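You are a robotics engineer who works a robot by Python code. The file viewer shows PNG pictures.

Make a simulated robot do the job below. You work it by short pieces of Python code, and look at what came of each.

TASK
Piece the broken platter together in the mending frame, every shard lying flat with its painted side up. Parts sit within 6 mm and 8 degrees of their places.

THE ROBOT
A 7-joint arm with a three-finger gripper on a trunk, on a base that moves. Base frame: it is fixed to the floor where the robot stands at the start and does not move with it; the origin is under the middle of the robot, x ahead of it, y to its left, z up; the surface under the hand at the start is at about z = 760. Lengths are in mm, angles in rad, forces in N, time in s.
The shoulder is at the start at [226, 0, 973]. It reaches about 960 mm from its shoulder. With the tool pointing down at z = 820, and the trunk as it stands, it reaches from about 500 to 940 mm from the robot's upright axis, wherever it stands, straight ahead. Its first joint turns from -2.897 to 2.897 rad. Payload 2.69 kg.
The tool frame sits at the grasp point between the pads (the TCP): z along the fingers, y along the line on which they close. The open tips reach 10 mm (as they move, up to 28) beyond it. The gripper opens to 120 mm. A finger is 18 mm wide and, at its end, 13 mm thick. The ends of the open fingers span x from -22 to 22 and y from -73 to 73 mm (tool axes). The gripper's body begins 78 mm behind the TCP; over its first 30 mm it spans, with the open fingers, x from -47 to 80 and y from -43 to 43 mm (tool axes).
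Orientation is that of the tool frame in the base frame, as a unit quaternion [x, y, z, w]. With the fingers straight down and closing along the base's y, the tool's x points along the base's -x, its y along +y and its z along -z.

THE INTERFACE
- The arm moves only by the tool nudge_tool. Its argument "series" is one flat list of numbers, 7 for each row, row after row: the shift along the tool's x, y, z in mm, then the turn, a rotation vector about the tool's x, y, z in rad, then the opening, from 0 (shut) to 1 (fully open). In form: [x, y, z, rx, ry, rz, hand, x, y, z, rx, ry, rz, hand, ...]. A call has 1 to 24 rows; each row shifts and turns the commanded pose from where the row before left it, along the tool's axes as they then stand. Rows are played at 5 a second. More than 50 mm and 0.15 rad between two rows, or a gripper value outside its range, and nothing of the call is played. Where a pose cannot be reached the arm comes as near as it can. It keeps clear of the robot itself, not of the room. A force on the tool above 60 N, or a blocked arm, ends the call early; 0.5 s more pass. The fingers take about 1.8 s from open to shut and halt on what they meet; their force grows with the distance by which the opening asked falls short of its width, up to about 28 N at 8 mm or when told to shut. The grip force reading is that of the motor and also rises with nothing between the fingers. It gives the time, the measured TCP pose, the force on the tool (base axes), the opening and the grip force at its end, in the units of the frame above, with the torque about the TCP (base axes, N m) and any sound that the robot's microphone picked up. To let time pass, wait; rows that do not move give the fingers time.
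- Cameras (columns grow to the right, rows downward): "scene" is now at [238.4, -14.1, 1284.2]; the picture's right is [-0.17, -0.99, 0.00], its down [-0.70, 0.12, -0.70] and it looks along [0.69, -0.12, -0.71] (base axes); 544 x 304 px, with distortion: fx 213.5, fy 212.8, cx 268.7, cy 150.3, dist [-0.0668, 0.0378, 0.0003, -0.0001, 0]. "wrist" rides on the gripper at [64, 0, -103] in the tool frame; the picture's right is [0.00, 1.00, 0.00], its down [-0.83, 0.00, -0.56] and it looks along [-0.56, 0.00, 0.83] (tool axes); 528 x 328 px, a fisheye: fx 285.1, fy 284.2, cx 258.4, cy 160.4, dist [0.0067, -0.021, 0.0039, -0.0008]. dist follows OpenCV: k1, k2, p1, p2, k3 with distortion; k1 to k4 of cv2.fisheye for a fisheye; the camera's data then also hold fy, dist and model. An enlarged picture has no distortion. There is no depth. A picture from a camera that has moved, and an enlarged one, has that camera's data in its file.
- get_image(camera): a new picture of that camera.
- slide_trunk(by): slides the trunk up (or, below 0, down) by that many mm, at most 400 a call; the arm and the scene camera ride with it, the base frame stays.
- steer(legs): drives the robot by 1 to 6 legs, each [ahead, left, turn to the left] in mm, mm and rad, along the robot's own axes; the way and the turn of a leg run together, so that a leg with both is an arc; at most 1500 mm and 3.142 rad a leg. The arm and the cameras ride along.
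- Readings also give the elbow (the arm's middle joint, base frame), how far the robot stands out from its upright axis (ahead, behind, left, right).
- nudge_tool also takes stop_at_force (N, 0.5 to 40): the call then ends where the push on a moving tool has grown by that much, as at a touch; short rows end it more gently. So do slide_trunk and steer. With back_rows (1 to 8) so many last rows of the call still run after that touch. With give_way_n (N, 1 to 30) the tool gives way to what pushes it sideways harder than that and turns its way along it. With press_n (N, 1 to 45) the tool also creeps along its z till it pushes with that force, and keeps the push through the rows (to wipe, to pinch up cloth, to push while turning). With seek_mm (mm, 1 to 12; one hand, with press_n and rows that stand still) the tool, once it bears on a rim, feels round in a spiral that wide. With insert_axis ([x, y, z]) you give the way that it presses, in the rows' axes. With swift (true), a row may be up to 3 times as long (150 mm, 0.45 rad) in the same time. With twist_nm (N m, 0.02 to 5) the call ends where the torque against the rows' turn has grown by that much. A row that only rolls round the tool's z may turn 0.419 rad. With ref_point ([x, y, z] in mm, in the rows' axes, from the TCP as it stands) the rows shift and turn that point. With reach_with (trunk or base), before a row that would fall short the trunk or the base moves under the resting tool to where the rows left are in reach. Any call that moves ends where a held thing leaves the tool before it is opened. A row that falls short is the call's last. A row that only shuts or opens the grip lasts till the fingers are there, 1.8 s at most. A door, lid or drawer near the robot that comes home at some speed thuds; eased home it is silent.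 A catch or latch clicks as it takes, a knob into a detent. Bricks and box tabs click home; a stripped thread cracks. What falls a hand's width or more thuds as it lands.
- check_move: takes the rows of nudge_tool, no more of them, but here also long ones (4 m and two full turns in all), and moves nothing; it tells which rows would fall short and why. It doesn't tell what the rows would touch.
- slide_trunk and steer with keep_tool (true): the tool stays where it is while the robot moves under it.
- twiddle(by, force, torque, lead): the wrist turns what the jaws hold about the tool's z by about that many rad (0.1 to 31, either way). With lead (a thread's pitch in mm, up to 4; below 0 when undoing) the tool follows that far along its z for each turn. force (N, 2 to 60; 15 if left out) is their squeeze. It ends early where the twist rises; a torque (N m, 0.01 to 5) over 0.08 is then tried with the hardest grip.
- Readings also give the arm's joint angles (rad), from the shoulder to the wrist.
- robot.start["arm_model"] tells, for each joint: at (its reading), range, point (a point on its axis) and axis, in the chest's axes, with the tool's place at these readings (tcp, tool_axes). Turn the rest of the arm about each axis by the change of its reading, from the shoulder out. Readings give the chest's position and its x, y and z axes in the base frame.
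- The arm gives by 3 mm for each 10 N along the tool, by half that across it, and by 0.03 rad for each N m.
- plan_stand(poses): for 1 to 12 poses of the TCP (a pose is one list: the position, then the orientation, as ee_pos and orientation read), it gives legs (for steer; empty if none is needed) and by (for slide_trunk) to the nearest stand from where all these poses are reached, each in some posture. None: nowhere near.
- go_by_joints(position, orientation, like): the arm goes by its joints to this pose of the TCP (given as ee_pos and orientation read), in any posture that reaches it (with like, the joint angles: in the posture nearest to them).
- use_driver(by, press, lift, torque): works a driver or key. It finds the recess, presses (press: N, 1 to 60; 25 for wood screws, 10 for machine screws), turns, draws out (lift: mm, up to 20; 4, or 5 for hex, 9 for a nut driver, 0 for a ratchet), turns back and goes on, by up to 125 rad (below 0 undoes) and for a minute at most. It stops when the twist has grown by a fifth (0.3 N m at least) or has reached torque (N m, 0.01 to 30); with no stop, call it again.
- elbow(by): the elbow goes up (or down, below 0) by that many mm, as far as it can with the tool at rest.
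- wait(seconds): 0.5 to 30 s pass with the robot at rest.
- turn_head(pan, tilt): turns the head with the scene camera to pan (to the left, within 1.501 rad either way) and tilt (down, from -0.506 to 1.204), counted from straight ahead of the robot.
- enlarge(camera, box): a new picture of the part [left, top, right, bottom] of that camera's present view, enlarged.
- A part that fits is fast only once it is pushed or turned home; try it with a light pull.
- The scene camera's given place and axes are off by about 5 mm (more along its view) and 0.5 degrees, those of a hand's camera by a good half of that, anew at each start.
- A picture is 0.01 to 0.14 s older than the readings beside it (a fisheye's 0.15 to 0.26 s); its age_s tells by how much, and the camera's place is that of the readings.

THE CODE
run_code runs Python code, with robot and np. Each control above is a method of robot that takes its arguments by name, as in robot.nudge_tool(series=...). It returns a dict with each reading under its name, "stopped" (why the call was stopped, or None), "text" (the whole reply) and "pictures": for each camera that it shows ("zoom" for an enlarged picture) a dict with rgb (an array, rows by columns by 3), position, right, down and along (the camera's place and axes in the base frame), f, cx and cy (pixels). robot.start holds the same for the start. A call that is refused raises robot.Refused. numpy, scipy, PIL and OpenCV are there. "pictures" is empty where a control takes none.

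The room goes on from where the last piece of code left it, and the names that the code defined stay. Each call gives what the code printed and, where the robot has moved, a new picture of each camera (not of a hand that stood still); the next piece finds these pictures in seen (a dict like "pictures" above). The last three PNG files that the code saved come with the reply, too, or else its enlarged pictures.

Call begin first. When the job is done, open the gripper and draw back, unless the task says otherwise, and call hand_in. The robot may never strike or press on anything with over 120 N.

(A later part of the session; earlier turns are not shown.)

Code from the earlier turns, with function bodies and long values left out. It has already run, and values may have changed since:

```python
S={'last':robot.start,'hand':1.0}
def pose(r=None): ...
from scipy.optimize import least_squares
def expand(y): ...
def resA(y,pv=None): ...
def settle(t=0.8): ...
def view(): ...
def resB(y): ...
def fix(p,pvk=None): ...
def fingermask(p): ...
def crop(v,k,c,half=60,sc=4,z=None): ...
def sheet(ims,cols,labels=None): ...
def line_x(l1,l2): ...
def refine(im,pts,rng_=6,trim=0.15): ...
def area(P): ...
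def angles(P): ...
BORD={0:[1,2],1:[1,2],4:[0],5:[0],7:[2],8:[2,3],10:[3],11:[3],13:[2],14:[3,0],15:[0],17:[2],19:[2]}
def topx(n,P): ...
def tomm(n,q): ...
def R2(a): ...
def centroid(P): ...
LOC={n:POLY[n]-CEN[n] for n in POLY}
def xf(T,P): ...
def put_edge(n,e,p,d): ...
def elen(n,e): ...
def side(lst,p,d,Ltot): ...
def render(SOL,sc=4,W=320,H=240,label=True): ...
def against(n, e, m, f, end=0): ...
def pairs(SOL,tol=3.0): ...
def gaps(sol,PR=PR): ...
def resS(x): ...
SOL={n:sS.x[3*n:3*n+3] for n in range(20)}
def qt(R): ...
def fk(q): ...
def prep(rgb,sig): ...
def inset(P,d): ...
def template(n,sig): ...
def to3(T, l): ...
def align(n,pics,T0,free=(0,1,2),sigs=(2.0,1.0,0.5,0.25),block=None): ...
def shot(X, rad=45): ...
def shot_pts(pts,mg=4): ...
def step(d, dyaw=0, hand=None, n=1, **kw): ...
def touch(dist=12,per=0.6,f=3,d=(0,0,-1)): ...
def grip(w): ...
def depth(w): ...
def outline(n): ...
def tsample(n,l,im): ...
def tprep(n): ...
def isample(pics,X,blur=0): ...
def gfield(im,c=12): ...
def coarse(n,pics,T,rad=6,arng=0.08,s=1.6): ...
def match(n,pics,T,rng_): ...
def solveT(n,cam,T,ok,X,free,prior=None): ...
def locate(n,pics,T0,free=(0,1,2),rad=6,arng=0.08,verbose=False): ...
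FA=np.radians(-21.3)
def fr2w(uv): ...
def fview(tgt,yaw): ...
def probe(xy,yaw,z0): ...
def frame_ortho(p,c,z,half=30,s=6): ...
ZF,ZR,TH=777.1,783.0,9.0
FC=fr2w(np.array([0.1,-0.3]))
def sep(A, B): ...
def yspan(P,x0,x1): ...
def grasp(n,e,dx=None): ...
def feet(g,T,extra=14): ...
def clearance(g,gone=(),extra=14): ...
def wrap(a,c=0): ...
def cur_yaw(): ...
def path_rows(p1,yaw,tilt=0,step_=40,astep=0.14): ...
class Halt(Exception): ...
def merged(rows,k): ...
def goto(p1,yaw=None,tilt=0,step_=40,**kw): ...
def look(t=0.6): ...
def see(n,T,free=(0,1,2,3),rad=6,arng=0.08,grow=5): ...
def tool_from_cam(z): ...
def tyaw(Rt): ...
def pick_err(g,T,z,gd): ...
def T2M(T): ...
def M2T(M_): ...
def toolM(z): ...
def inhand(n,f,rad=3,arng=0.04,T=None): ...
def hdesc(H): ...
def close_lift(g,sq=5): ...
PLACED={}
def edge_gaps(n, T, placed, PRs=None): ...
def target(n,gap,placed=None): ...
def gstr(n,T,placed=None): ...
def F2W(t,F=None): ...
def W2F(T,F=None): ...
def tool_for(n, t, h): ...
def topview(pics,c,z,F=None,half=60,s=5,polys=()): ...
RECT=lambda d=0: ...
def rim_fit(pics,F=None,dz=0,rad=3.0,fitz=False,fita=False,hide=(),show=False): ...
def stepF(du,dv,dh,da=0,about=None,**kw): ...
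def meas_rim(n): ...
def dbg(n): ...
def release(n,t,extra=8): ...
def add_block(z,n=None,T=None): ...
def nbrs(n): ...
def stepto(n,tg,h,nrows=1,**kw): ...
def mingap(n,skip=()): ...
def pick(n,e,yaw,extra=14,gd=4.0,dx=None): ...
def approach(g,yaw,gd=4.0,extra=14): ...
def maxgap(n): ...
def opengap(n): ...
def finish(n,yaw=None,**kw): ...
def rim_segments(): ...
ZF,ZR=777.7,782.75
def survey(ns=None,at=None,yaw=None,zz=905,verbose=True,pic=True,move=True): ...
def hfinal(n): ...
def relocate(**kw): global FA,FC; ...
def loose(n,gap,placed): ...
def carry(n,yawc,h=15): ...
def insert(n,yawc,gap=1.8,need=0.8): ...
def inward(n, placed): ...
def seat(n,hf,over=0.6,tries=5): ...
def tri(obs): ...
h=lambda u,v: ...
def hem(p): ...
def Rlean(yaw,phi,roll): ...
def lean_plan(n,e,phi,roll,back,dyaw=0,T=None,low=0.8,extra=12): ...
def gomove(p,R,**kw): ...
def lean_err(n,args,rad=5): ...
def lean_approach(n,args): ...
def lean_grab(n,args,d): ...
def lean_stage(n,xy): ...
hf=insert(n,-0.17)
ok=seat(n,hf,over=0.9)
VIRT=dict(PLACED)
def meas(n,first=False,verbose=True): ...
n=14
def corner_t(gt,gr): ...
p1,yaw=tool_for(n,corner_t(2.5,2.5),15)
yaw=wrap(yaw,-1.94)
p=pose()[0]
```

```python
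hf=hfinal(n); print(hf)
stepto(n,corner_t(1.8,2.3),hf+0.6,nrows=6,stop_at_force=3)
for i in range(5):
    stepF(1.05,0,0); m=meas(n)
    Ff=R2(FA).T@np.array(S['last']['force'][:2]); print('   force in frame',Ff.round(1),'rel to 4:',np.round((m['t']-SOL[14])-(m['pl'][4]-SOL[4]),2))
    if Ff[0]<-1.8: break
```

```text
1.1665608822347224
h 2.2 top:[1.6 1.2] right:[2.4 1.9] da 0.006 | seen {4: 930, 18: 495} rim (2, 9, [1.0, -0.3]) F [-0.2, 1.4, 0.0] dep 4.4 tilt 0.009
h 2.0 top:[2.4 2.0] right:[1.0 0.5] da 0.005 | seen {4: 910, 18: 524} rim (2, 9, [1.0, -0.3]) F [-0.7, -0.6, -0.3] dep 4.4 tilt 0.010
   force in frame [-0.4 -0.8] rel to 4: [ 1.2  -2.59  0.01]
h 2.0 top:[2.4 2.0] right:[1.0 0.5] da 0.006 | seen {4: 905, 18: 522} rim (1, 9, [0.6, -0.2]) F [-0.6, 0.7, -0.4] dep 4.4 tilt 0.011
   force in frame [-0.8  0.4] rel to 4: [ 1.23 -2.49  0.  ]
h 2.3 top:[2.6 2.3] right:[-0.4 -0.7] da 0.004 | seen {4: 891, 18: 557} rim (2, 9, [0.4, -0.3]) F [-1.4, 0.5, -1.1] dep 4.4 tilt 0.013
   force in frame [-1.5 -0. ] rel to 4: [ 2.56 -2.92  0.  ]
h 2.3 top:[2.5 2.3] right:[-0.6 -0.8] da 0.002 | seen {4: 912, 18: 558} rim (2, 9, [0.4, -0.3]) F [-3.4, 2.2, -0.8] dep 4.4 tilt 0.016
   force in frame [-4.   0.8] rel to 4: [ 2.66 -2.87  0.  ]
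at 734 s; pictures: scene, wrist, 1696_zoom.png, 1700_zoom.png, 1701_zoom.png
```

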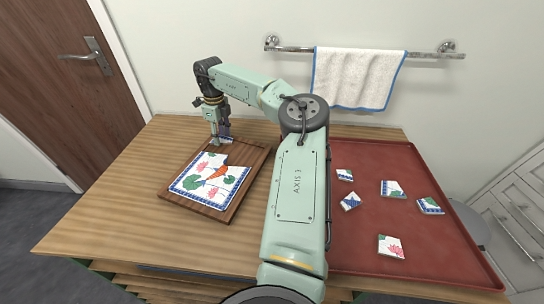

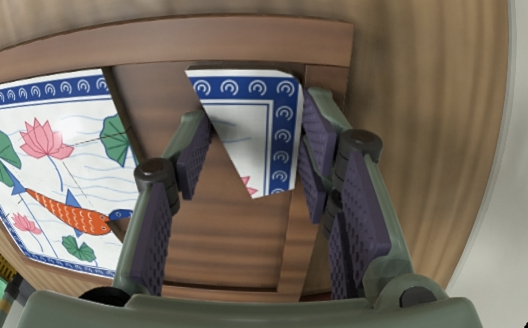

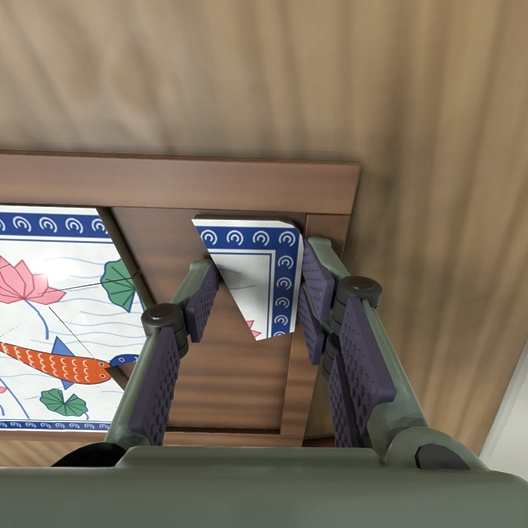

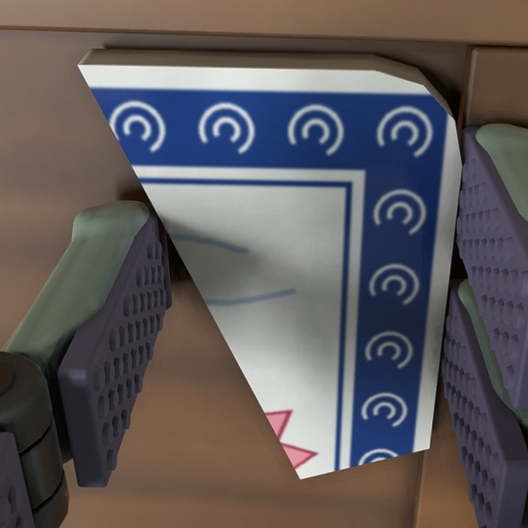

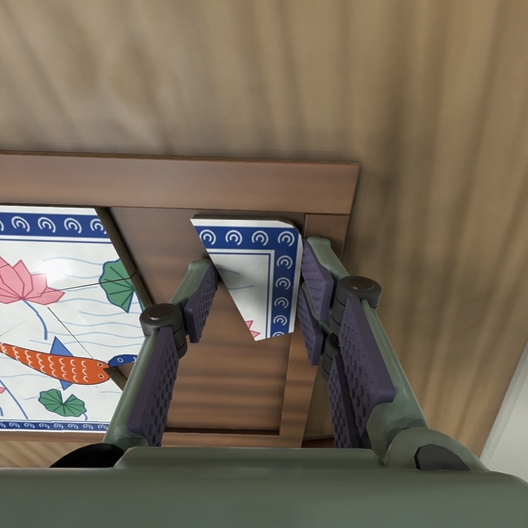

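```python
for it in range(5):
    stepto(n,corner_t(-0.2,2.45),hf+0.2,nrows=2 if it==0 else 1)
    gp=dict(edge_gaps(14,S['m']['t'],{}))
    if gp['top'].min()<0.4 and 2.0<gp['right'].mean()<3.2 and S['m']['h']<2.5: break
S['RR']=88
finish(n,yaw=FA,at=fr2w([70,10]),ns=[4,9,6,7,18,14])
```

```text
h 1.9 top:[0.2 -0.2] right:[1.4 0.9] da 0.006 | seen {4: 909, 18: 498} rim (2, 9, [0.4, -0.3]) F [1.1, -0.3, 0.2] dep 4.4 tilt 0.010
h 1.9 top:[-0.2 -0.1] right:[1.7 1.9] da -0.004 | seen {4: 924, 18: 455} rim (1, 9, [0.4, -0.3]) F [1.4, -2.1, 2.4] dep 4.4 tilt 0.005
h 2.0 top:[-0.3 -0.1] right:[1.7 1.9] da -0.004 | seen {4: 950, 18: 453} rim (1, 9, [0.6, -0.3]) F [1.5, -1.8, 2.0] dep 4.4 tilt 0.005
h 1.6 top:[0.1 -0.2] right:[2.6 2.4] da 0.003 | seen {4: 918, 18: 463} rim (1, 9, [0.4, -0.3]) F [1.4, -2.5, 1.9] dep 4.4 tilt 0.004
released: 0 []
rim {'n': 68, 'nu': 28, 'nv': 40, 'sc': 0.75, 'x': array([ 0.3   ,  0.1   , -0.0004,  1.    ])} dz -0.7 [842.84  166.81   -0.373]
4 ok [-1.6  0.9 -0. ] z 0.1 5:[-0.4 -0.2] 9:[-0.3 -0.3] top:[-0.1 -0.0] 0.98
9 ok [-1.1  1.5 -0.8] z -1.1 5:[0.2 -0.2] 12:[-0.4 -0.2] 0.54
6 ok [-1.8  1.   0.3] z 0.4 2:[-0.3 -0.2] 9:[0.9 -0.1] 0.87
7 ok [-1.9  1.5 -0.2] z 0.4 15:[-0.6 0.4] 2:[0.0 0.1] 6:[0.0 0.2] bottom:[2.2 2.1] 0.98
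18 ok [-1.9  0.9 -0.2] z -0.1 4:[0.8 0.1] 9:[-0.2 -0.2] 6:[0.7 0.1] 0.99
14 ok [-2.7  0.5 -0.2] z -0.1 top:[0.1 0.2] right:[3.3 3.5] 1.0
at 745 s; pictures: scene, wrist, top.png
```

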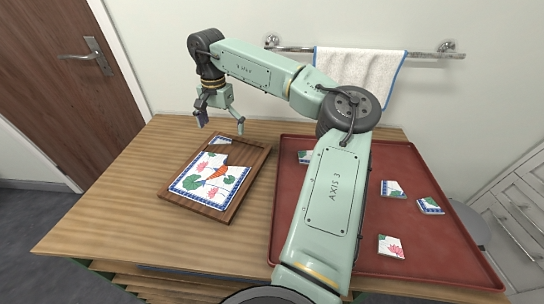

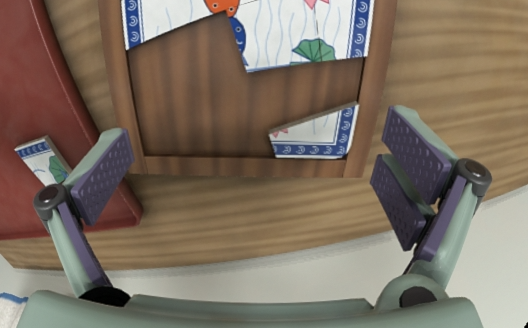

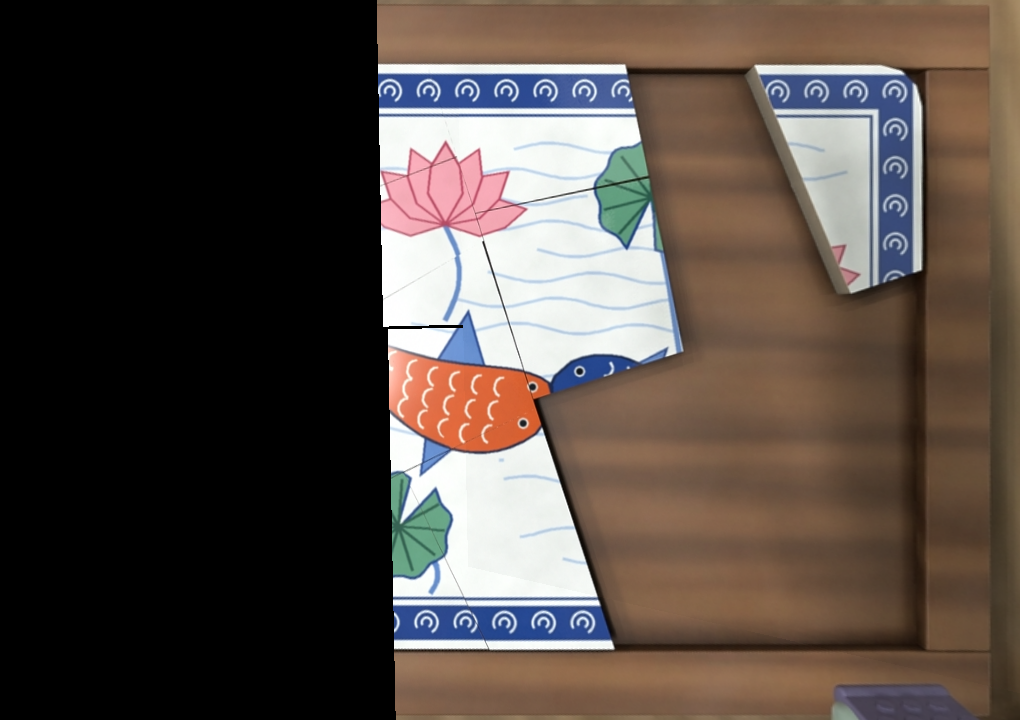

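```python
n=17
g=grasp(17,0); u=np.array([np.cos(g['yaw']),np.sin(g['yaw'])]); mid=float(LOC[17][:2].mean(0)@u); print(mid)
g=grasp(17,0,mid); print({k:np.round(g[k],1) for k in('w','m','both','on')},[[round(sep(f,xf(PLACED[k],LOC[k])),1) for k in(4,18,14)] for f in feet(g,target(17,.1),8)])
def loose(n,gap,placed,wreg=0.015):
    placed={m:t for m,t in placed.items() if m!=n}; T0=target(n,0.1,placed)
    def rr(x):
        T=np.r_[T0[:2]+x,T0[2]]
        return np.r_[np.concatenate([np.minimum(gp-gap,0) for k,gp in edge_gaps(n,T,placed)]),x*wreg]
    return np.r_[T0[:2]+least_squares(rr,np.zeros(2)).x,T0[2]]
t=loose(17,1.8,PLACED); print(t-SOL[17],gstr(17,t))
g=pick(17,0,-1.61,gd=3.8,dx=mid); hf=insert(n,-3.22)
```

```text
-1.3118886424360576
{'w': np.float64(43.7), 'm': np.float64(13.0), 'both': np.float64(18.0), 'on': np.float64(11.6)} [[np.float64(13.7), np.float64(3.1), np.float64(2.8)], [np.float64(11.9), np.float64(39.9), np.float64(12.6)]]
[  3.7948 -18.5519  -0.0053] 4:[2.0 1.8] 18:[1.9 1.9] 14:[1.8 2.3] top:[19.0 19.4]
hover [ 818.93 -236.54    0.01  774.68] 0.99 [  1.2   0.8 -22.7] 0.002
low 0.99 [ 0.2  1.7 -8. ] 0.002
down 0.99 [-0.1 -0.2 -0.6] 0.002
down 0.98 [-0.1 -0.3  0.4] -0.007
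pos [817.4, -233.7, 797.0] F [0.1, 0.2, -0.2] w 43.1 gf 13.1 stop None
closed {'inl': 0.97, 'n': 807, 'cs': 0.83, 'vis': 1.0, 'rms': 0.071} in hand xyz [-1.8  1.9 23.7] depth 4.0 tilt [-0.007 -0.002] yaw 1.632 w 43.1 gf 13.1
lifted {'inl': 0.96, 'n': 795, 'cs': 0.83, 'vis': 1.0, 'rms': 0.073} in hand xyz [-1.8  1.9 23.7] depth 4.0 tilt [-0.007 -0.002] yaw 1.632 w 43.1 gf 13.4 [-0.5, 0.1, -1.1]
h 15.8 4:[-2.6 -2.9] 18:[-2.8 -2.8] 14:[6.4 6.8] top:[21.0 21.4] da -0.006 | seen {4: 314, 18: 465, 14: 1243} rim (4, 11, [-0.3, 0.4]) F [0.7, -0.5, -1.1] dep 4.0 tilt 0.007
h 11.7 4:[2.4 2.2] 18:[2.3 2.3] 14:[1.4 1.8] top:[19.4 19.8] da -0.007 | seen {4: 363, 18: 564, 14: 1229} rim (4, 11, [-0.2, 0.4]) F [0.8, 0.1, 0.0] dep 4.2 tilt 0.007
hf 1.0
h 1.9 4:[1.2 1.0] 18:[1.1 1.1] 14:[2.4 2.9] top:[18.3 18.8] da -0.007 | seen {4: 391, 18: 619, 14: 1190} rim (4, 10, [-0.3, -0.2]) F [-0.1, 0.0, -0.6] dep 4.2 tilt 0.007
at 767 s; pictures: scene, wrist, 1778_zoom.png, 1782_zoom.png, 1783_zoom.png
```

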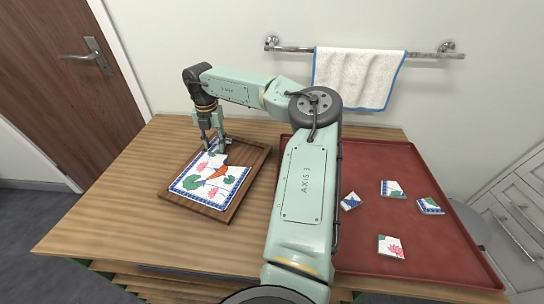

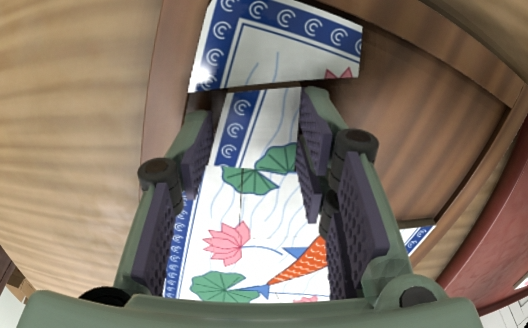

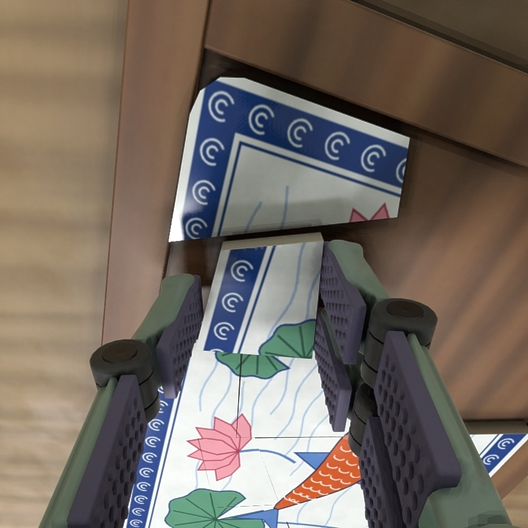

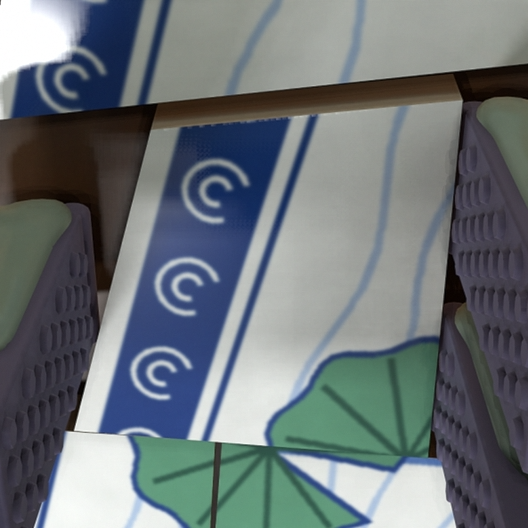

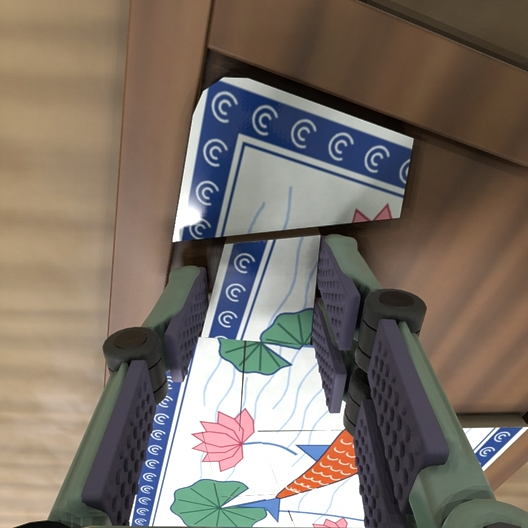

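```python
def tight(n,skip=(),gap=0.1):
    return target(n,gap,{k:v for k,v in S['m']['pl'].items() if k not in skip})
def slide_home(n,hf,skip=(),over=0.4,pre=None):
    if pre is not None: stepto(n,tight(n,skip)+np.r_[pre,0],hf,nrows=6,stop_at_force=4)
    for it in range(6):
        m=S['m']; pl={k:v for k,v in m['pl'].items() if k not in skip}; Fh=np.hypot(*S['last']['force'][:2])
        full=m['pl']; m['pl']=pl; og=opengap(n); m['pl']=full
        if it and og<(0.45 if Fh<2 else 0.75) and -0.6<m['h']-hf<0.9 and Fh<7: return True
        tg=tight(n,skip); tg[:2]+=inward(n,pl)*((over+0.1) if Fh<7 else -0.5)
        stepto(n,tg,hf,nrows=2 if np.linalg.norm((tg-m['t'])[:2])>2.2 else 1)
    return False
ok=slide_home(17,1.7,skip=(14,),over=0.3,pre=[1.5,-5]); print(ok)
if ok: finish(n,yaw=FA,at=fr2w([70,10]),ns=[4,6,7,18,14,17])
```

```text
h 1.6 4:[-0.1 -0.3] 18:[-0.1 -0.1] 14:[0.8 1.3] top:[4.3 4.7] da -0.007 | seen {4: 781, 18: 328, 14: 1202} rim (4, 9, [-0.3, -0.3]) F [1.3, 0.3, -0.3] dep 4.2 tilt 0.007
h 1.6 4:[-0.2 -0.2] 18:[0.1 0.0] 14:[-0.2 0.6] top:[0.5 0.5] da 0.002 | seen {4: 866, 18: 266, 14: 1181} rim (4, 8, [-0.3, -0.3]) F [0.1, 0.8, 0.2] dep 4.2 tilt 0.007
h 1.6 4:[-0.2 -0.1] 18:[0.1 0.0] 14:[-0.2 0.5] top:[-0.2 -0.2] da 0.002 | seen {4: 894, 18: 263, 14: 1180} rim (4, 8, [-0.3, -0.3]) F [-0.2, -0.6, -0.1] dep 4.2 tilt 0.005
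True
released: 0 []
rim {'n': 60, 'nu': 28, 'nv': 32, 'sc': 0.76, 'x': array([ 0.3   ,  0.35  , -0.0004,  0.8   ])} dz -0.3 [842.022 167.27   -0.373]
4 ok [-1.8  0.7  0. ] z 0.1 5:[-0.6 -0.4] 9:[-0.5 -0.5] top:[0.0 0.1] 0.97
6 ok [-1.9  0.9  0.3] z 0.1 2:[-0.5 -0.4] 9:[1.0 0.0] 0.9
7 ok [-2.   1.4 -0.1] z -0.0 15:[-0.7 0.3] 2:[0.0 0.1] 6:[-0.1 0.1] bottom:[2.2 2.1] 0.98
18 ok [-2.1  0.8 -0. ] z -0.1 4:[0.7 0.2] 9:[-0.5 -0.5] 6:[0.5 0.0] 0.99
14 ok [-2.7  0.5 -0.3] z 0.0 top:[0.1 0.3] right:[3.2 3.5] 0.99
17 ok [-2.3  0.6 -0. ] z -0.0 4:[-0.0 -0.1] 18:[0.2 0.1] 14:[-0.3 0.4] top:[0.1 0.2] 0.96
at 780 s; pictures: scene, wrist, top.png
```

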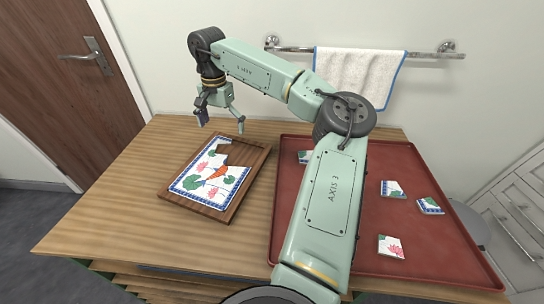

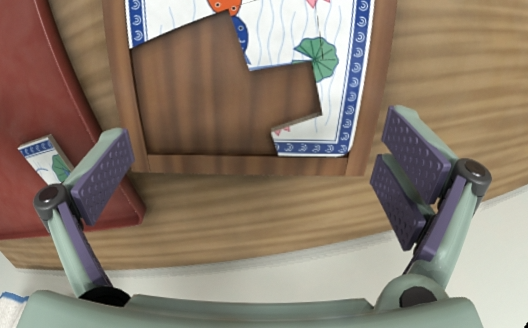

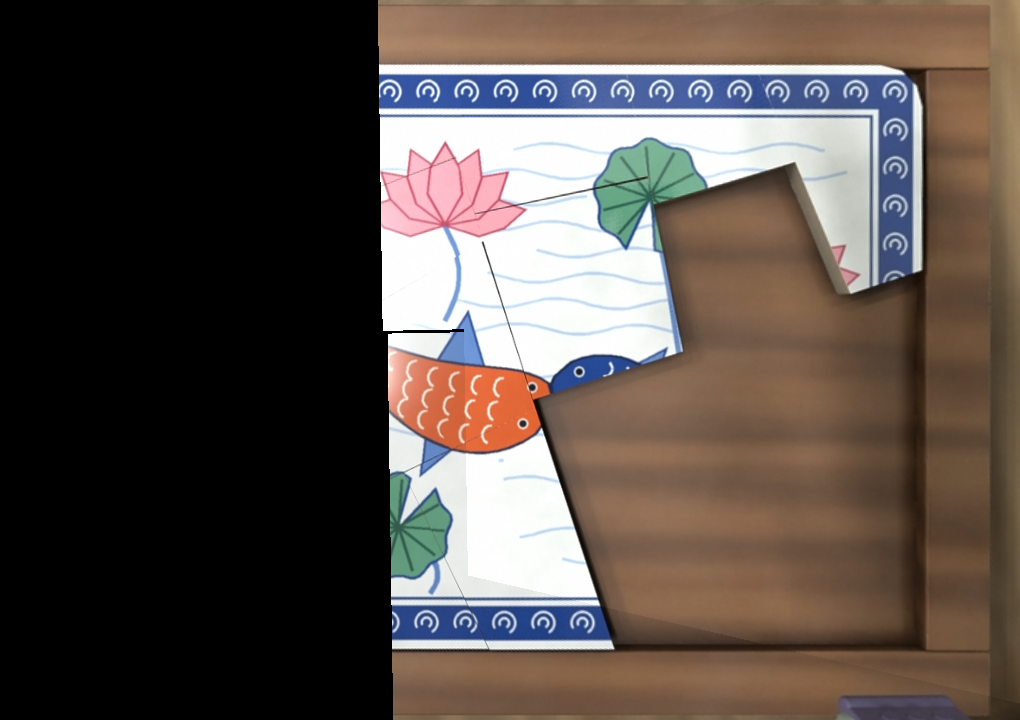

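```python
_hf=hfinal
def hfinal(n):
    m=S['m']; a=_hf(n); t=m['t']; m['t']=target(n,0.1,m['pl']); b=_hf(n); m['t']=t; return max(a,b)
n=3; t=loose(3,1.8,PLACED); print(t-SOL[3],gstr(3,t))
g=pick(3,0,-1.86,gd=3.7); hf=insert(n,-0.08)
ok=slide_home(3,hf,skip=(14,),over=0.5,pre=[1.5,-5]); print(ok)
if ok: finish(n,yaw=FA,at=fr2w([70,0]),ns=[4,6,7,18,14,17,3])
```

```text
[  3.775  -19.4884   0.0024] 17:[21.5 21.2] 14:[2.4 1.8] 18:[1.8 2.7]
hover [ 586.78 -285.89   -0.    774.77] 1.0 [  2.3   0.7 -21.1] -0.007
low 1.0 [-1.1  0.9 -7.5] 0.002
down 1.0 [ 0.6  0.8 -0.1] 0.002
pos [587.4, -288.6, 798.8] F [0.4, 0.2, -0.2] w 47.8 gf 13.9 stop None
closed {'inl': 0.97, 'n': 882, 'cs': 0.81, 'vis': 1.0, 'rms': 0.069} in hand xyz [ 0.9 -0.5 23.7] depth 3.7 tilt [-0.001 -0.   ] yaw 1.863 w 47.8 gf 13.9
lifted {'inl': 0.97, 'n': 881, 'cs': 0.8, 'vis': 1.0, 'rms': 0.068} in hand xyz [ 0.9 -0.5 23.8] depth 3.6 tilt [-0.001  0.   ] yaw 1.863 w 47.8 gf 13.0 [-0.7, 0.2, -0.4]
h 15.8 17:[22.8 22.3] 14:[3.8 3.2] 18:[0.7 1.5] da 0.005 | seen {4: 520, 18: 1149, 14: 316, 17: 341} rim None F [0.2, 0.0, -0.3] dep 3.6 tilt 0.003
h 11.3 17:[21.2 20.8] 14:[2.0 1.4] 18:[2.1 3.0] da 0.005 | seen {4: 552, 18: 1145, 14: 335, 17: 344} rim None F [0.0, 0.7, -0.7] dep 3.6 tilt 0.003
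hf 4.4
h 4.8 17:[21.1 20.6] 14:[2.6 1.9] 18:[1.5 2.3] da 0.006 | seen {4: 542, 18: 1130, 14: 378, 17: 327} rim None F [-0.5, 0.1, -1.0] dep 3.6 tilt 0.005
h 4.6 17:[5.3 4.9] 14:[0.9 0.3] 18:[0.1 1.1] da 0.003 | seen {4: 849, 18: 1088, 14: 567} rim None F [1.2, -1.0, -0.6] dep 3.6 tilt 0.004
h 4.3 17:[1.7 1.5] 14:[0.5 -0.0] 18:[-0.4 1.1] da 0.000 | seen {4: 877, 18: 995, 14: 612} rim None F [3.2, -1.1, -0.4] dep 3.7 tilt 0.003
h 4.1 17:[0.3 -0.0] 14:[0.1 -0.4] 18:[-0.2 1.1] da 0.003 | seen {4: 903, 18: 1049, 14: 623} rim None F [3.3, -4.1, 0.2] dep 3.7 tilt 0.007
True
released: 0 []
rim {'n': 62, 'nu': 28, 'nv': 34, 'sc': 0.79, 'x': array([-0.15 , -0.3  ,  0.002,  1.   ])} dz 1.0 [842.162 167.94   -0.37 ]
4 ok [-1.6  0.8  0. ] z 0.0 5:[-0.4 -0.2] 9:[-0.3 -0.3] top:[-0.0 0.0] 0.95
6 ok [-1.7  1.   0.3] z 0.1 2:[-0.2 -0.1] 9:[1.1 0.1] 0.88
7 ok [-1.8  1.5 -0.2] z 0.2 15:[-0.5 0.5] 2:[0.1 0.2] 6:[-0.0 0.2] bottom:[2.2 2.1] 0.98
18 ok [-1.9  1.4  0.4] z -0.2 4:[-0.1 -0.1] 9:[-0.3 -0.3] 6:[0.4 0.4] 0.97
14 ok [-2.5  0.5 -0.1] z -0.2 top:[0.2 0.2] right:[3.1 3.1] 0.96
17 ok [-2.1  0.6  0.1] z -0.3 4:[-0.1 -0.0] 18:[0.3 0.3] 14:[-0.3 0.3] top:[0.1 0.1] 0.96
3 ok [-2.1  1.  -0.4] z 0.0 17:[-0.1 0.2] 14:[-0.0 0.0] 18:[-0.6 1.2] 0.97
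at 812 s; pictures: scene, wrist, top.png
```

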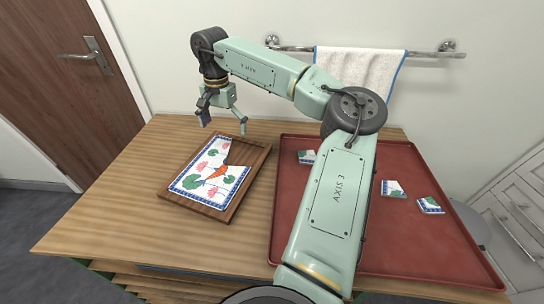

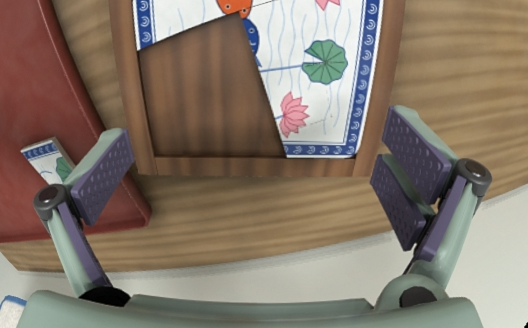

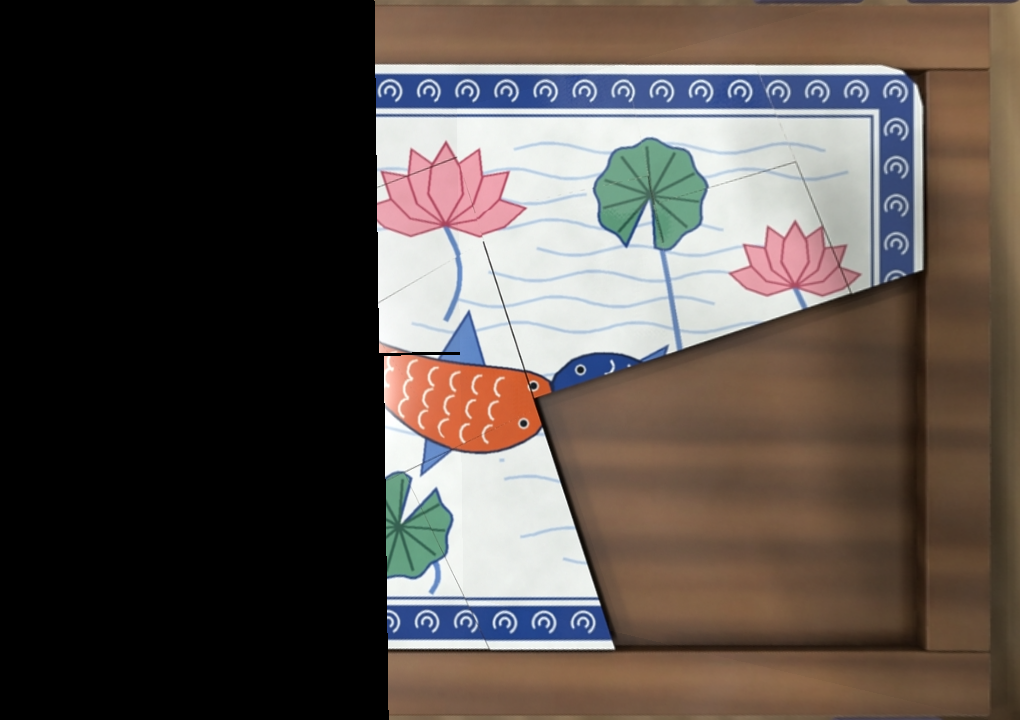

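```python
n=16; g=pick(16,1,-4.23,gd=3.7); hf=insert(n,-0.05); ok=seat(n,hf,over=0.8); print(ok)
if ok: finish(n,yaw=FA,at=fr2w([65,-10]),ns=[4,6,7,18,14,17,3,16])
```

```text
hover [ 716.82 -225.44    0.    776.14] 0.65 [  1.3  -2.8 -21.6] -0.001
low 0.76 [-0.   0.1 -8.3] -0.001
down 0.83 [ 1.2 -0.7  0.1] -0.001
pos [718.7, -225.8, 798.2] F [-0.3, 0.1, 0.2] w 37.9 gf 13.4 stop None
closed {'inl': 0.81, 'n': 727, 'cs': 0.72, 'vis': 1.0, 'rms': 0.084} in hand xyz [ 1.   0.9 24.1] depth 3.7 tilt [-0.002 -0.001] yaw -2.054 w 37.9 gf 13.4
lifted {'inl': 0.77, 'n': 695, 'cs': 0.67, 'vis': 1.0, 'rms': 0.086} in hand xyz [ 1.   0.8 24.2] depth 3.7 tilt [-0.002 -0.001] yaw -2.054 w 37.9 gf 13.4 [0.0, 0.9, -0.8]
h 14.7 7:[0.8 0.5] 3:[1.4 1.2] 18:[1.2 1.7] da -0.006 | seen {2: 345, 6: 687, 7: 861, 18: 386} rim None F [0.8, 0.3, -0.5] dep 3.7 tilt 0.001
h 10.8 7:[0.8 0.8] 3:[2.1 2.0] 18:[2.4 2.4] da 0.003 | seen {2: 349, 6: 688, 7: 839, 18: 370} rim None F [0.1, -0.9, 0.1] dep 3.8 tilt 0.002
h 11.4 7:[2.6 2.3] 3:[2.3 2.1] 18:[2.1 2.6] da -0.006 | seen {2: 314, 6: 686, 7: 864, 18: 405} rim None F [0.5, 0.2, -0.1] dep 3.8 tilt 0.001
hf 4.6
h 5.8 7:[2.0 2.0] 3:[1.9 1.9] 18:[2.3 2.3] da 0.004 | seen {2: 332, 6: 684, 7: 838, 18: 371} rim None F [-0.6, 0.4, -0.4] dep 3.8 tilt 0.002
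h 5.5 7:[0.0 0.0] 3:[-0.1 -0.1] 18:[0.1 0.3] da 0.002 | seen {2: 363, 6: 683, 7: 828, 18: 325, 3: 76} rim None F [0.3, -2.1, -0.3] dep 3.8 tilt 0.002
h 5.0 7:[0.0 -0.0] 3:[-0.1 -0.1] 18:[0.0 0.3] da 0.001 | seen {2: 358, 6: 677, 7: 826, 18: 319, 3: 76} rim None F [2.2, -3.0, 0.9] dep 3.8 tilt 0.004
True
released: 0 []
rim {'n': 65, 'nu': 28, 'nv': 37, 'sc': 0.8, 'x': array([0.25  , 0.    , 0.0016, 0.9   ])} dz -1.4 [842.422 168.02   -0.371]
4 ok [-1.8  0.8  0. ] z 0.0 5:[-0.6 -0.4] 9:[-0.5 -0.5] top:[-0.0 0.0] 0.95
6 ok [-1.9  0.9  0.2] z 0.2 2:[-0.2 -0.3] 9:[1.0 0.1] 0.92
7 ok [-2.1  1.4 -0.2] z 0.1 15:[-0.9 0.2] 2:[-0.1 -0.1] 6:[-0.0 0.2] bottom:[2.1 2.0] 0.97
18 ok [-2.   1.5  0.5] z -0.1 4:[-0.2 -0.1] 9:[-0.5 -0.4] 6:[0.4 0.6] 0.97
14 ok [-2.5  0.5 -0.1] z -0.0 top:[0.1 0.1] right:[3.2 3.2] 0.96
17 ok [-2.2  0.6  0.1] z -0.2 4:[-0.1 -0.0] 18:[0.3 0.3] 14:[-0.3 0.4] top:[0.1 0.1] 0.94
3 ok [-2.2  1.1 -0.4] z 0.3 17:[-0.1 0.1] 14:[-0.0 -0.0] 18:[-0.6 1.3] 0.95
16 ok [-2.3  1.1 -0.1] z -0.5 7:[0.2 0.1] 3:[0.7 0.5] 18:[0.5 1.0] 0.99
at 848 s; pictures: scene, wrist, top.png
```

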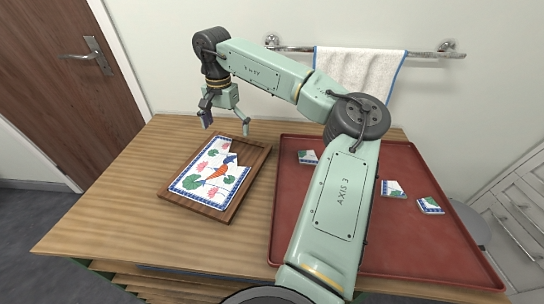

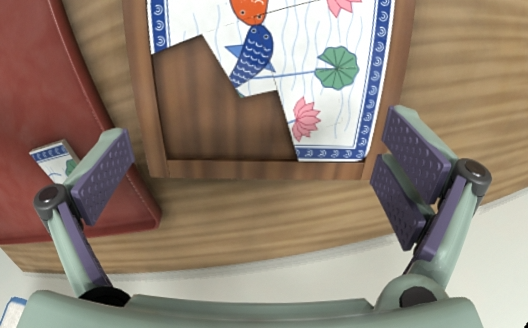

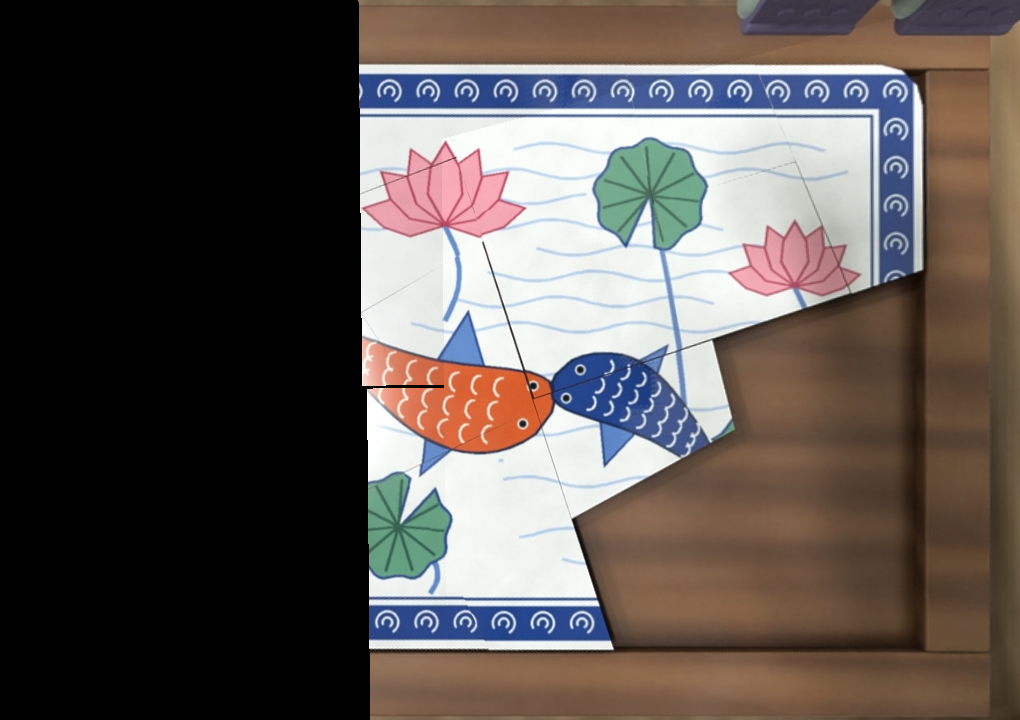

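```python
n=11; g=pick(11,2,-4.86,gd=3.4); hf=insert(n,-1.70); ok=seat(n,hf,over=0.9); print(ok)
if ok: finish(n,yaw=FA,at=fr2w([65,-20]),ns=[4,6,7,18,14,17,3,16,11])
```

```text
hover [ 758.28 -363.92    0.    775.08] 0.99 [  0.8  -1.  -23.2] -0.003
low 0.96 [-0.2 -0.2 -8.3] 0.006
down 0.95 [ 0.6  0.4 -0.7] -0.003
down 0.94 [-0.4  0.5  0. ] -0.003
pos [761.5, -365.3, 797.3] F [-0.1, -0.1, -0.1] w 59.2 gf 12.7 stop None
closed {'inl': 0.98, 'n': 1332, 'cs': 0.85, 'vis': 1.0, 'rms': 0.052} in hand xyz [-0.4  3.  22.9] depth 3.4 tilt [-0.005  0.   ] yaw -1.428 w 59.2 gf 12.7
lifted {'inl': 0.98, 'n': 1330, 'cs': 0.81, 'vis': 1.0, 'rms': 0.052} in hand xyz [-0.4  3.  23. ] depth 3.4 tilt [-0.005  0.   ] yaw -1.428 w 59.2 gf 13.0 [0.2, -0.1, -1.0]
h 15.1 16:[0.8 1.1] 7:[1.1 0.9] bottom:[2.3 2.5] da -0.008 | seen {7: 464, 16: 871} rim (0, 5, [-1.8, -0.8]) F [0.2, -0.3, -1.4] dep 3.4 tilt 0.005
h 10.5 16:[2.2 2.0] 7:[2.2 2.4] bottom:[2.0 1.6] da 0.001 | seen {7: 487, 16: 870} rim (0, 5, [-1.8, -0.6]) F [0.7, 0.1, -0.1] dep 3.5 tilt 0.007
hf 4.3
h 5.1 16:[2.4 2.2] 7:[2.8 3.0] bottom:[2.0 1.7] da 0.001 | seen {7: 474, 16: 835} rim (0, 5, [-1.8, -0.6]) F [0.9, 0.3, -0.6] dep 3.5 tilt 0.005
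h 3.9 16:[-0.2 -0.1] 7:[0.1 0.2] bottom:[3.5 3.4] da -0.003 | seen {7: 413, 16: 769} rim (0, 5, [-1.8, -1.0]) F [2.9, -2.2, -1.1] dep 3.5 tilt 0.002
True
released: 0 []
rim {'n': 63, 'nu': 28, 'nv': 35, 'sc': 0.81, 'x': array([-0.1, -0.1,  0. ,  1.1])} dz -0.8 [843.113 165.952  -0.372]
4 ok [-1.6  0.9 -0. ] z -0.0 5:[-0.5 -0.2] 9:[-0.4 -0.3] top:[-0.2 -0.1] 0.95
6 ok [-1.8  1.1  0.2] z 0.5 2:[-0.0 -0.1] 9:[0.9 -0.0] 0.92
7 ok [-2.1  1.4 -0.3] z 0.6 15:[-0.9 0.3] 2:[-0.2 -0.2] 6:[0.1 0.2] bottom:[2.1 2.1] 0.92
18 ok [-1.9  1.6  0.5] z 0.0 4:[-0.2 -0.1] 9:[-0.3 -0.2] 6:[0.5 0.7] 0.97
14 ok [-2.4  0.6 -0. ] z -0.1 top:[0.1 0.0] right:[3.1 3.0] 0.85
17 ok [-2.1  0.7  0.1] z -0.5 4:[-0.1 -0.0] 18:[0.2 0.2] 14:[-0.3 0.4] top:[-0.0 -0.0] 0.93
3 ok [-2.   1.3 -0.4] z 0.3 17:[-0.2 0.1] 14:[-0.1 -0.0] 18:[-0.6 1.3] 0.95
16 ok [-2.5  1.5 -0. ] z -0.2 7:[0.1 0.1] 3:[0.2 0.1] 18:[0.2 0.6] 0.92
11 ok [-2.7  1.7 -0.2] z 0.7 16:[0.1 0.3] 7:[0.2 0.2] bottom:[2.4 2.4] 0.96
at 883 s; pictures: scene, wrist, top.png
```

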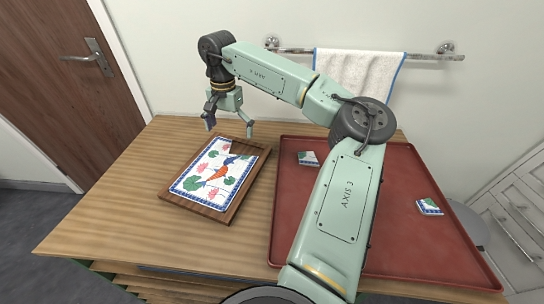

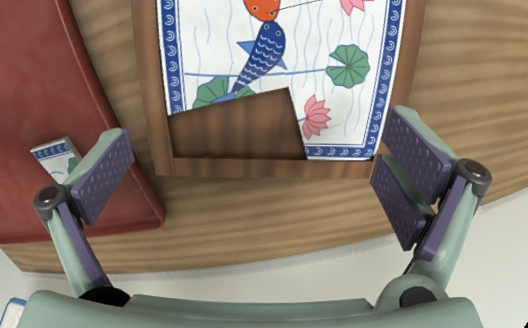

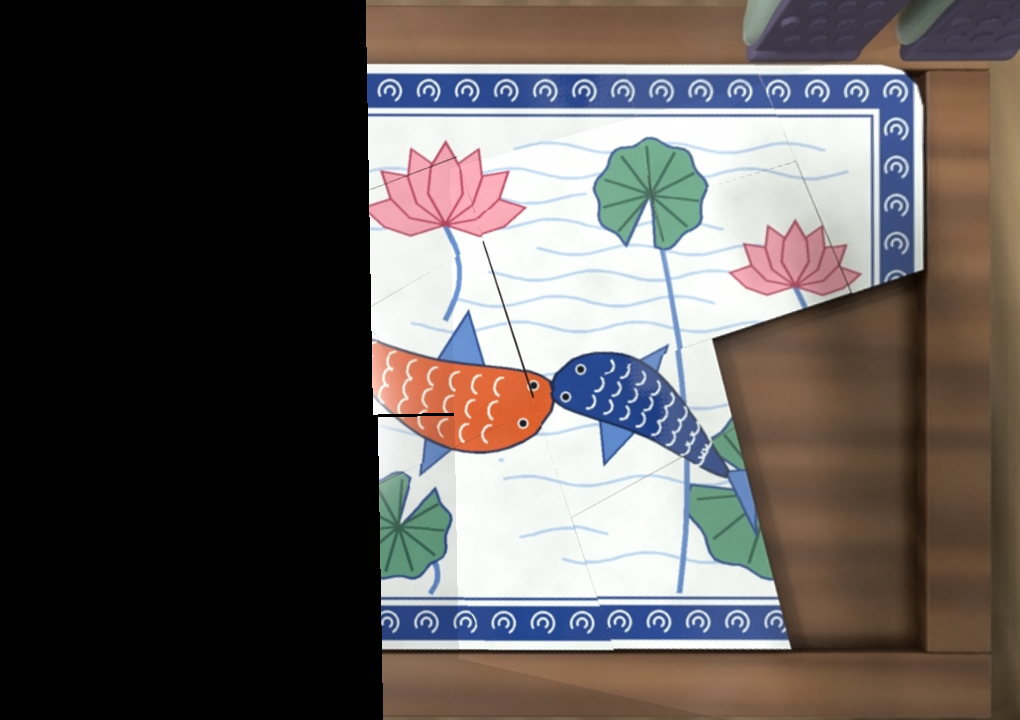

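```python
def off_tight(n,gap):
    pl=S['m']['pl']; tg=target(n,0.1,pl); tg[:2]-=inward(n,pl)*(gap-0.1); return tg
def two_stage(n,yawc):
    tg=target(n,0.1); tg[:2]-=inward(n,PLACED)*1.6
    p1,yaw=tool_for(n,tg,15); yaw=wrap(yaw,yawc); p=pose()[0]
    goto([p[0],p[1],865]); goto([p1[0],p1[1],865],yaw); goto(p1,step_=25); meas(n,True)
    for it in range(5):
        stepto(n,off_tight(n,1.7),11.2,nrows=2)
        if mingap(n,('right','bottom'))>1.0 and S['m']['h']>9.5: break
    else: raise Halt('cannot line up')
    stepto(n,off_tight(n,1.6),6.8,nrows=5,stop_at_force=3)
    if S['m']['h']>8.3: raise Halt('did not go down')
    for it in range(5):
        stepto(n,off_tight(n,0.0),6.6)
        gp=dict(edge_gaps(n,S['m']['t'],S['m']['pl']))
        if min(gp[k].min() for k in('right','bottom') if k in gp)>1.3 and np.hypot(*S['last']['force'][:2])<6: break
    else: raise Halt('rim gap too small')
    hf=hfinal(n); print('hf',round(hf,1))
    stepto(n,off_tight(n,0.3),hf-0.1,nrows=3,stop_at_force=4)
    return hf
n=19; g=pick(19,1,-2.98,gd=3.3); hf=two_stage(19,-0.05); dbg(n)
```

```text
hover [ 897.04 -126.47   -0.01  774.44] 0.99 [  5.    0.3 -21.3] 0.0
low 0.99 [ 0.5  0.7 -7.8] 0.001
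down 0.99 [-0.2 -0.1  0.2] 0.0
pos [898.1, -123.9, 797.8] F [-0.2, -0.1, 0.3] w 63.1 gf 13.6 stop None
closed {'inl': 0.98, 'n': 1349, 'cs': 0.86, 'vis': 1.0, 'rms': 0.06} in hand xyz [-0.1  2.7 22.6] depth 3.3 tilt [-0.001  0.006] yaw 2.979 w 63.1 gf 13.6
lifted {'inl': 0.98, 'n': 1344, 'cs': 0.87, 'vis': 1.0, 'rms': 0.058} in hand xyz [-0.1  2.7 22.6] depth 3.3 tilt [-0.001  0.006] yaw 2.979 w 63.1 gf 13.5 [0.3, 0.5, -0.7]
h 14.6 14:[1.5 1.4] 11:[-0.1 0.2] 3:[2.0 1.7] 16:[0.0 0.1] right:[4.2 4.2] da -0.002 | seen {18: 797, 3: 327, 16: 732, 11: 1170} rim (7, 0, [1.2, -1.8]) F [0.1, 0.6, -0.9] dep 3.3 tilt 0.006
h 10.2 14:[1.5 1.4] 11:[2.2 2.5] 3:[2.0 1.7] 16:[2.3 2.4] right:[1.9 1.9] da -0.002 | seen {18: 766, 3: 340, 16: 735, 11: 1141} rim (7, 0, [1.0, -1.8]) F [1.0, -0.3, -0.3] dep 3.3 tilt 0.009
h 7.8 14:[1.2 1.2] 11:[1.1 1.3] 3:[1.8 1.5] 16:[1.2 1.3] right:[3.2 3.1] da -0.002 | seen {18: 740, 3: 330, 16: 705, 11: 1137} rim (6, 0, [1.2, -1.8]) F [-0.5, -0.1, -0.7] dep 3.2 tilt 0.007
h 6.8 14:[0.3 0.2] 11:[-0.1 0.2] 3:[0.8 0.5] 16:[0.1 0.2] right:[4.6 4.6] da -0.002 | seen {18: 802, 3: 315, 16: 728, 11: 1153} rim (5, 0, [1.4, -1.8]) F [0.4, -1.0, 0.1] dep 3.2 tilt 0.007
hf 4.0
h 3.2 14:[0.1 0.0] 11:[0.0 0.3] 3:[0.6 0.3] 16:[0.1 0.3] right:[3.6 3.5] da -0.001 | seen {18: 803, 3: 319, 16: 728, 11: 1139} rim (5, 0, [0.3, -1.8]) F [-0.7, 0.4, 0.0] dep 3.2 tilt 0.008
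at 908 s; pictures: scene, wrist, a.png
```

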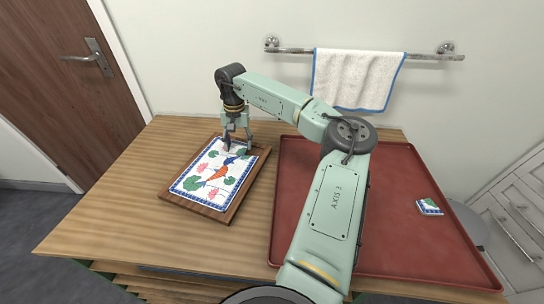

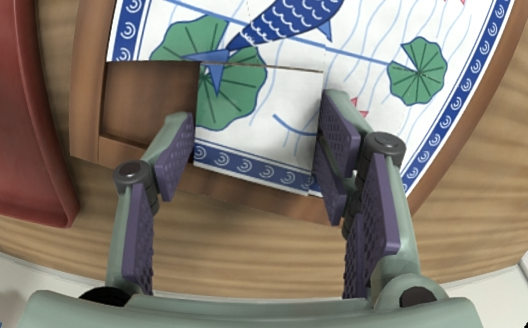

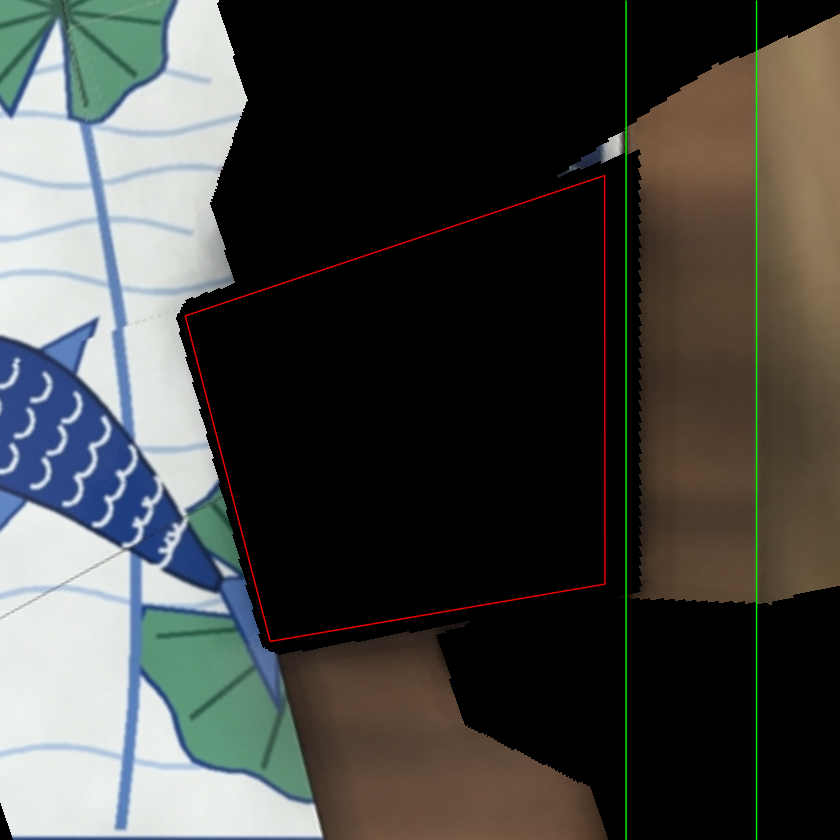

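```python
finish(n,yaw=FA,at=fr2w([80,-25]),ns=[4,7,18,14,17,3,16,11,19])
t=target(8,0.1); print(gstr(8,t))
```

```text
released: 0 []
rim {'n': 59, 'nu': 26, 'nv': 33, 'sc': 0.83, 'x': array([-0.2   ,  0.15  , -0.0008,  1.    ])} dz 0.1 [842.801 168.709  -0.373]
4 ok [-1.6  0.8 -0. ] z 0.3 5:[-0.5 -0.3] 9:[-0.4 -0.3] top:[-0.0 0.1] 0.95
7 ok [-2.   1.4 -0.3] z 0.0 15:[-0.8 0.4] 2:[-0.1 -0.0] 6:[0.1 0.3] bottom:[2.0 2.1] 0.91
18 ok [-1.9  1.4  0.5] z 0.0 4:[-0.2 -0.1] 9:[-0.4 -0.3] 6:[0.4 0.7] 0.97
14 ok [-2.4  0.5 -0.1] z -0.1 top:[0.1 0.1] right:[3.1 3.1] 0.73
17 ok [-2.1  0.6  0.1] z -0.3 4:[-0.1 -0.0] 18:[0.2 0.3] 14:[-0.3 0.4] top:[0.1 0.1] 0.95
3 ok [-2.   1.1 -0.4] z 0.2 17:[-0.1 0.1] 14:[-0.0 -0.0] 18:[-0.6 1.3] 0.96
16 ok [-2.5  1.4 -0. ] z -0.5 7:[-0.0 -0.0] 3:[0.2 0.1] 18:[0.2 0.6] 0.93
11 ok [-2.7  1.7 -0.2] z 0.1 16:[-0.0 0.1] 7:[0.0 0.1] bottom:[2.4 2.4] 0.96
19 ok [-2.6  0.8  0. ] z -0.6 14:[0.1 0.1] 11:[0.1 0.4] 3:[0.7 0.5] 16:[0.1 0.3] right:[3.3 3.1] 0.99
19:[0.1 0.2] 11:[0.3 0.0] right:[3.5 3.8] bottom:[1.9 1.9]
at 913 s; pictures: scene, wrist, top.png
```

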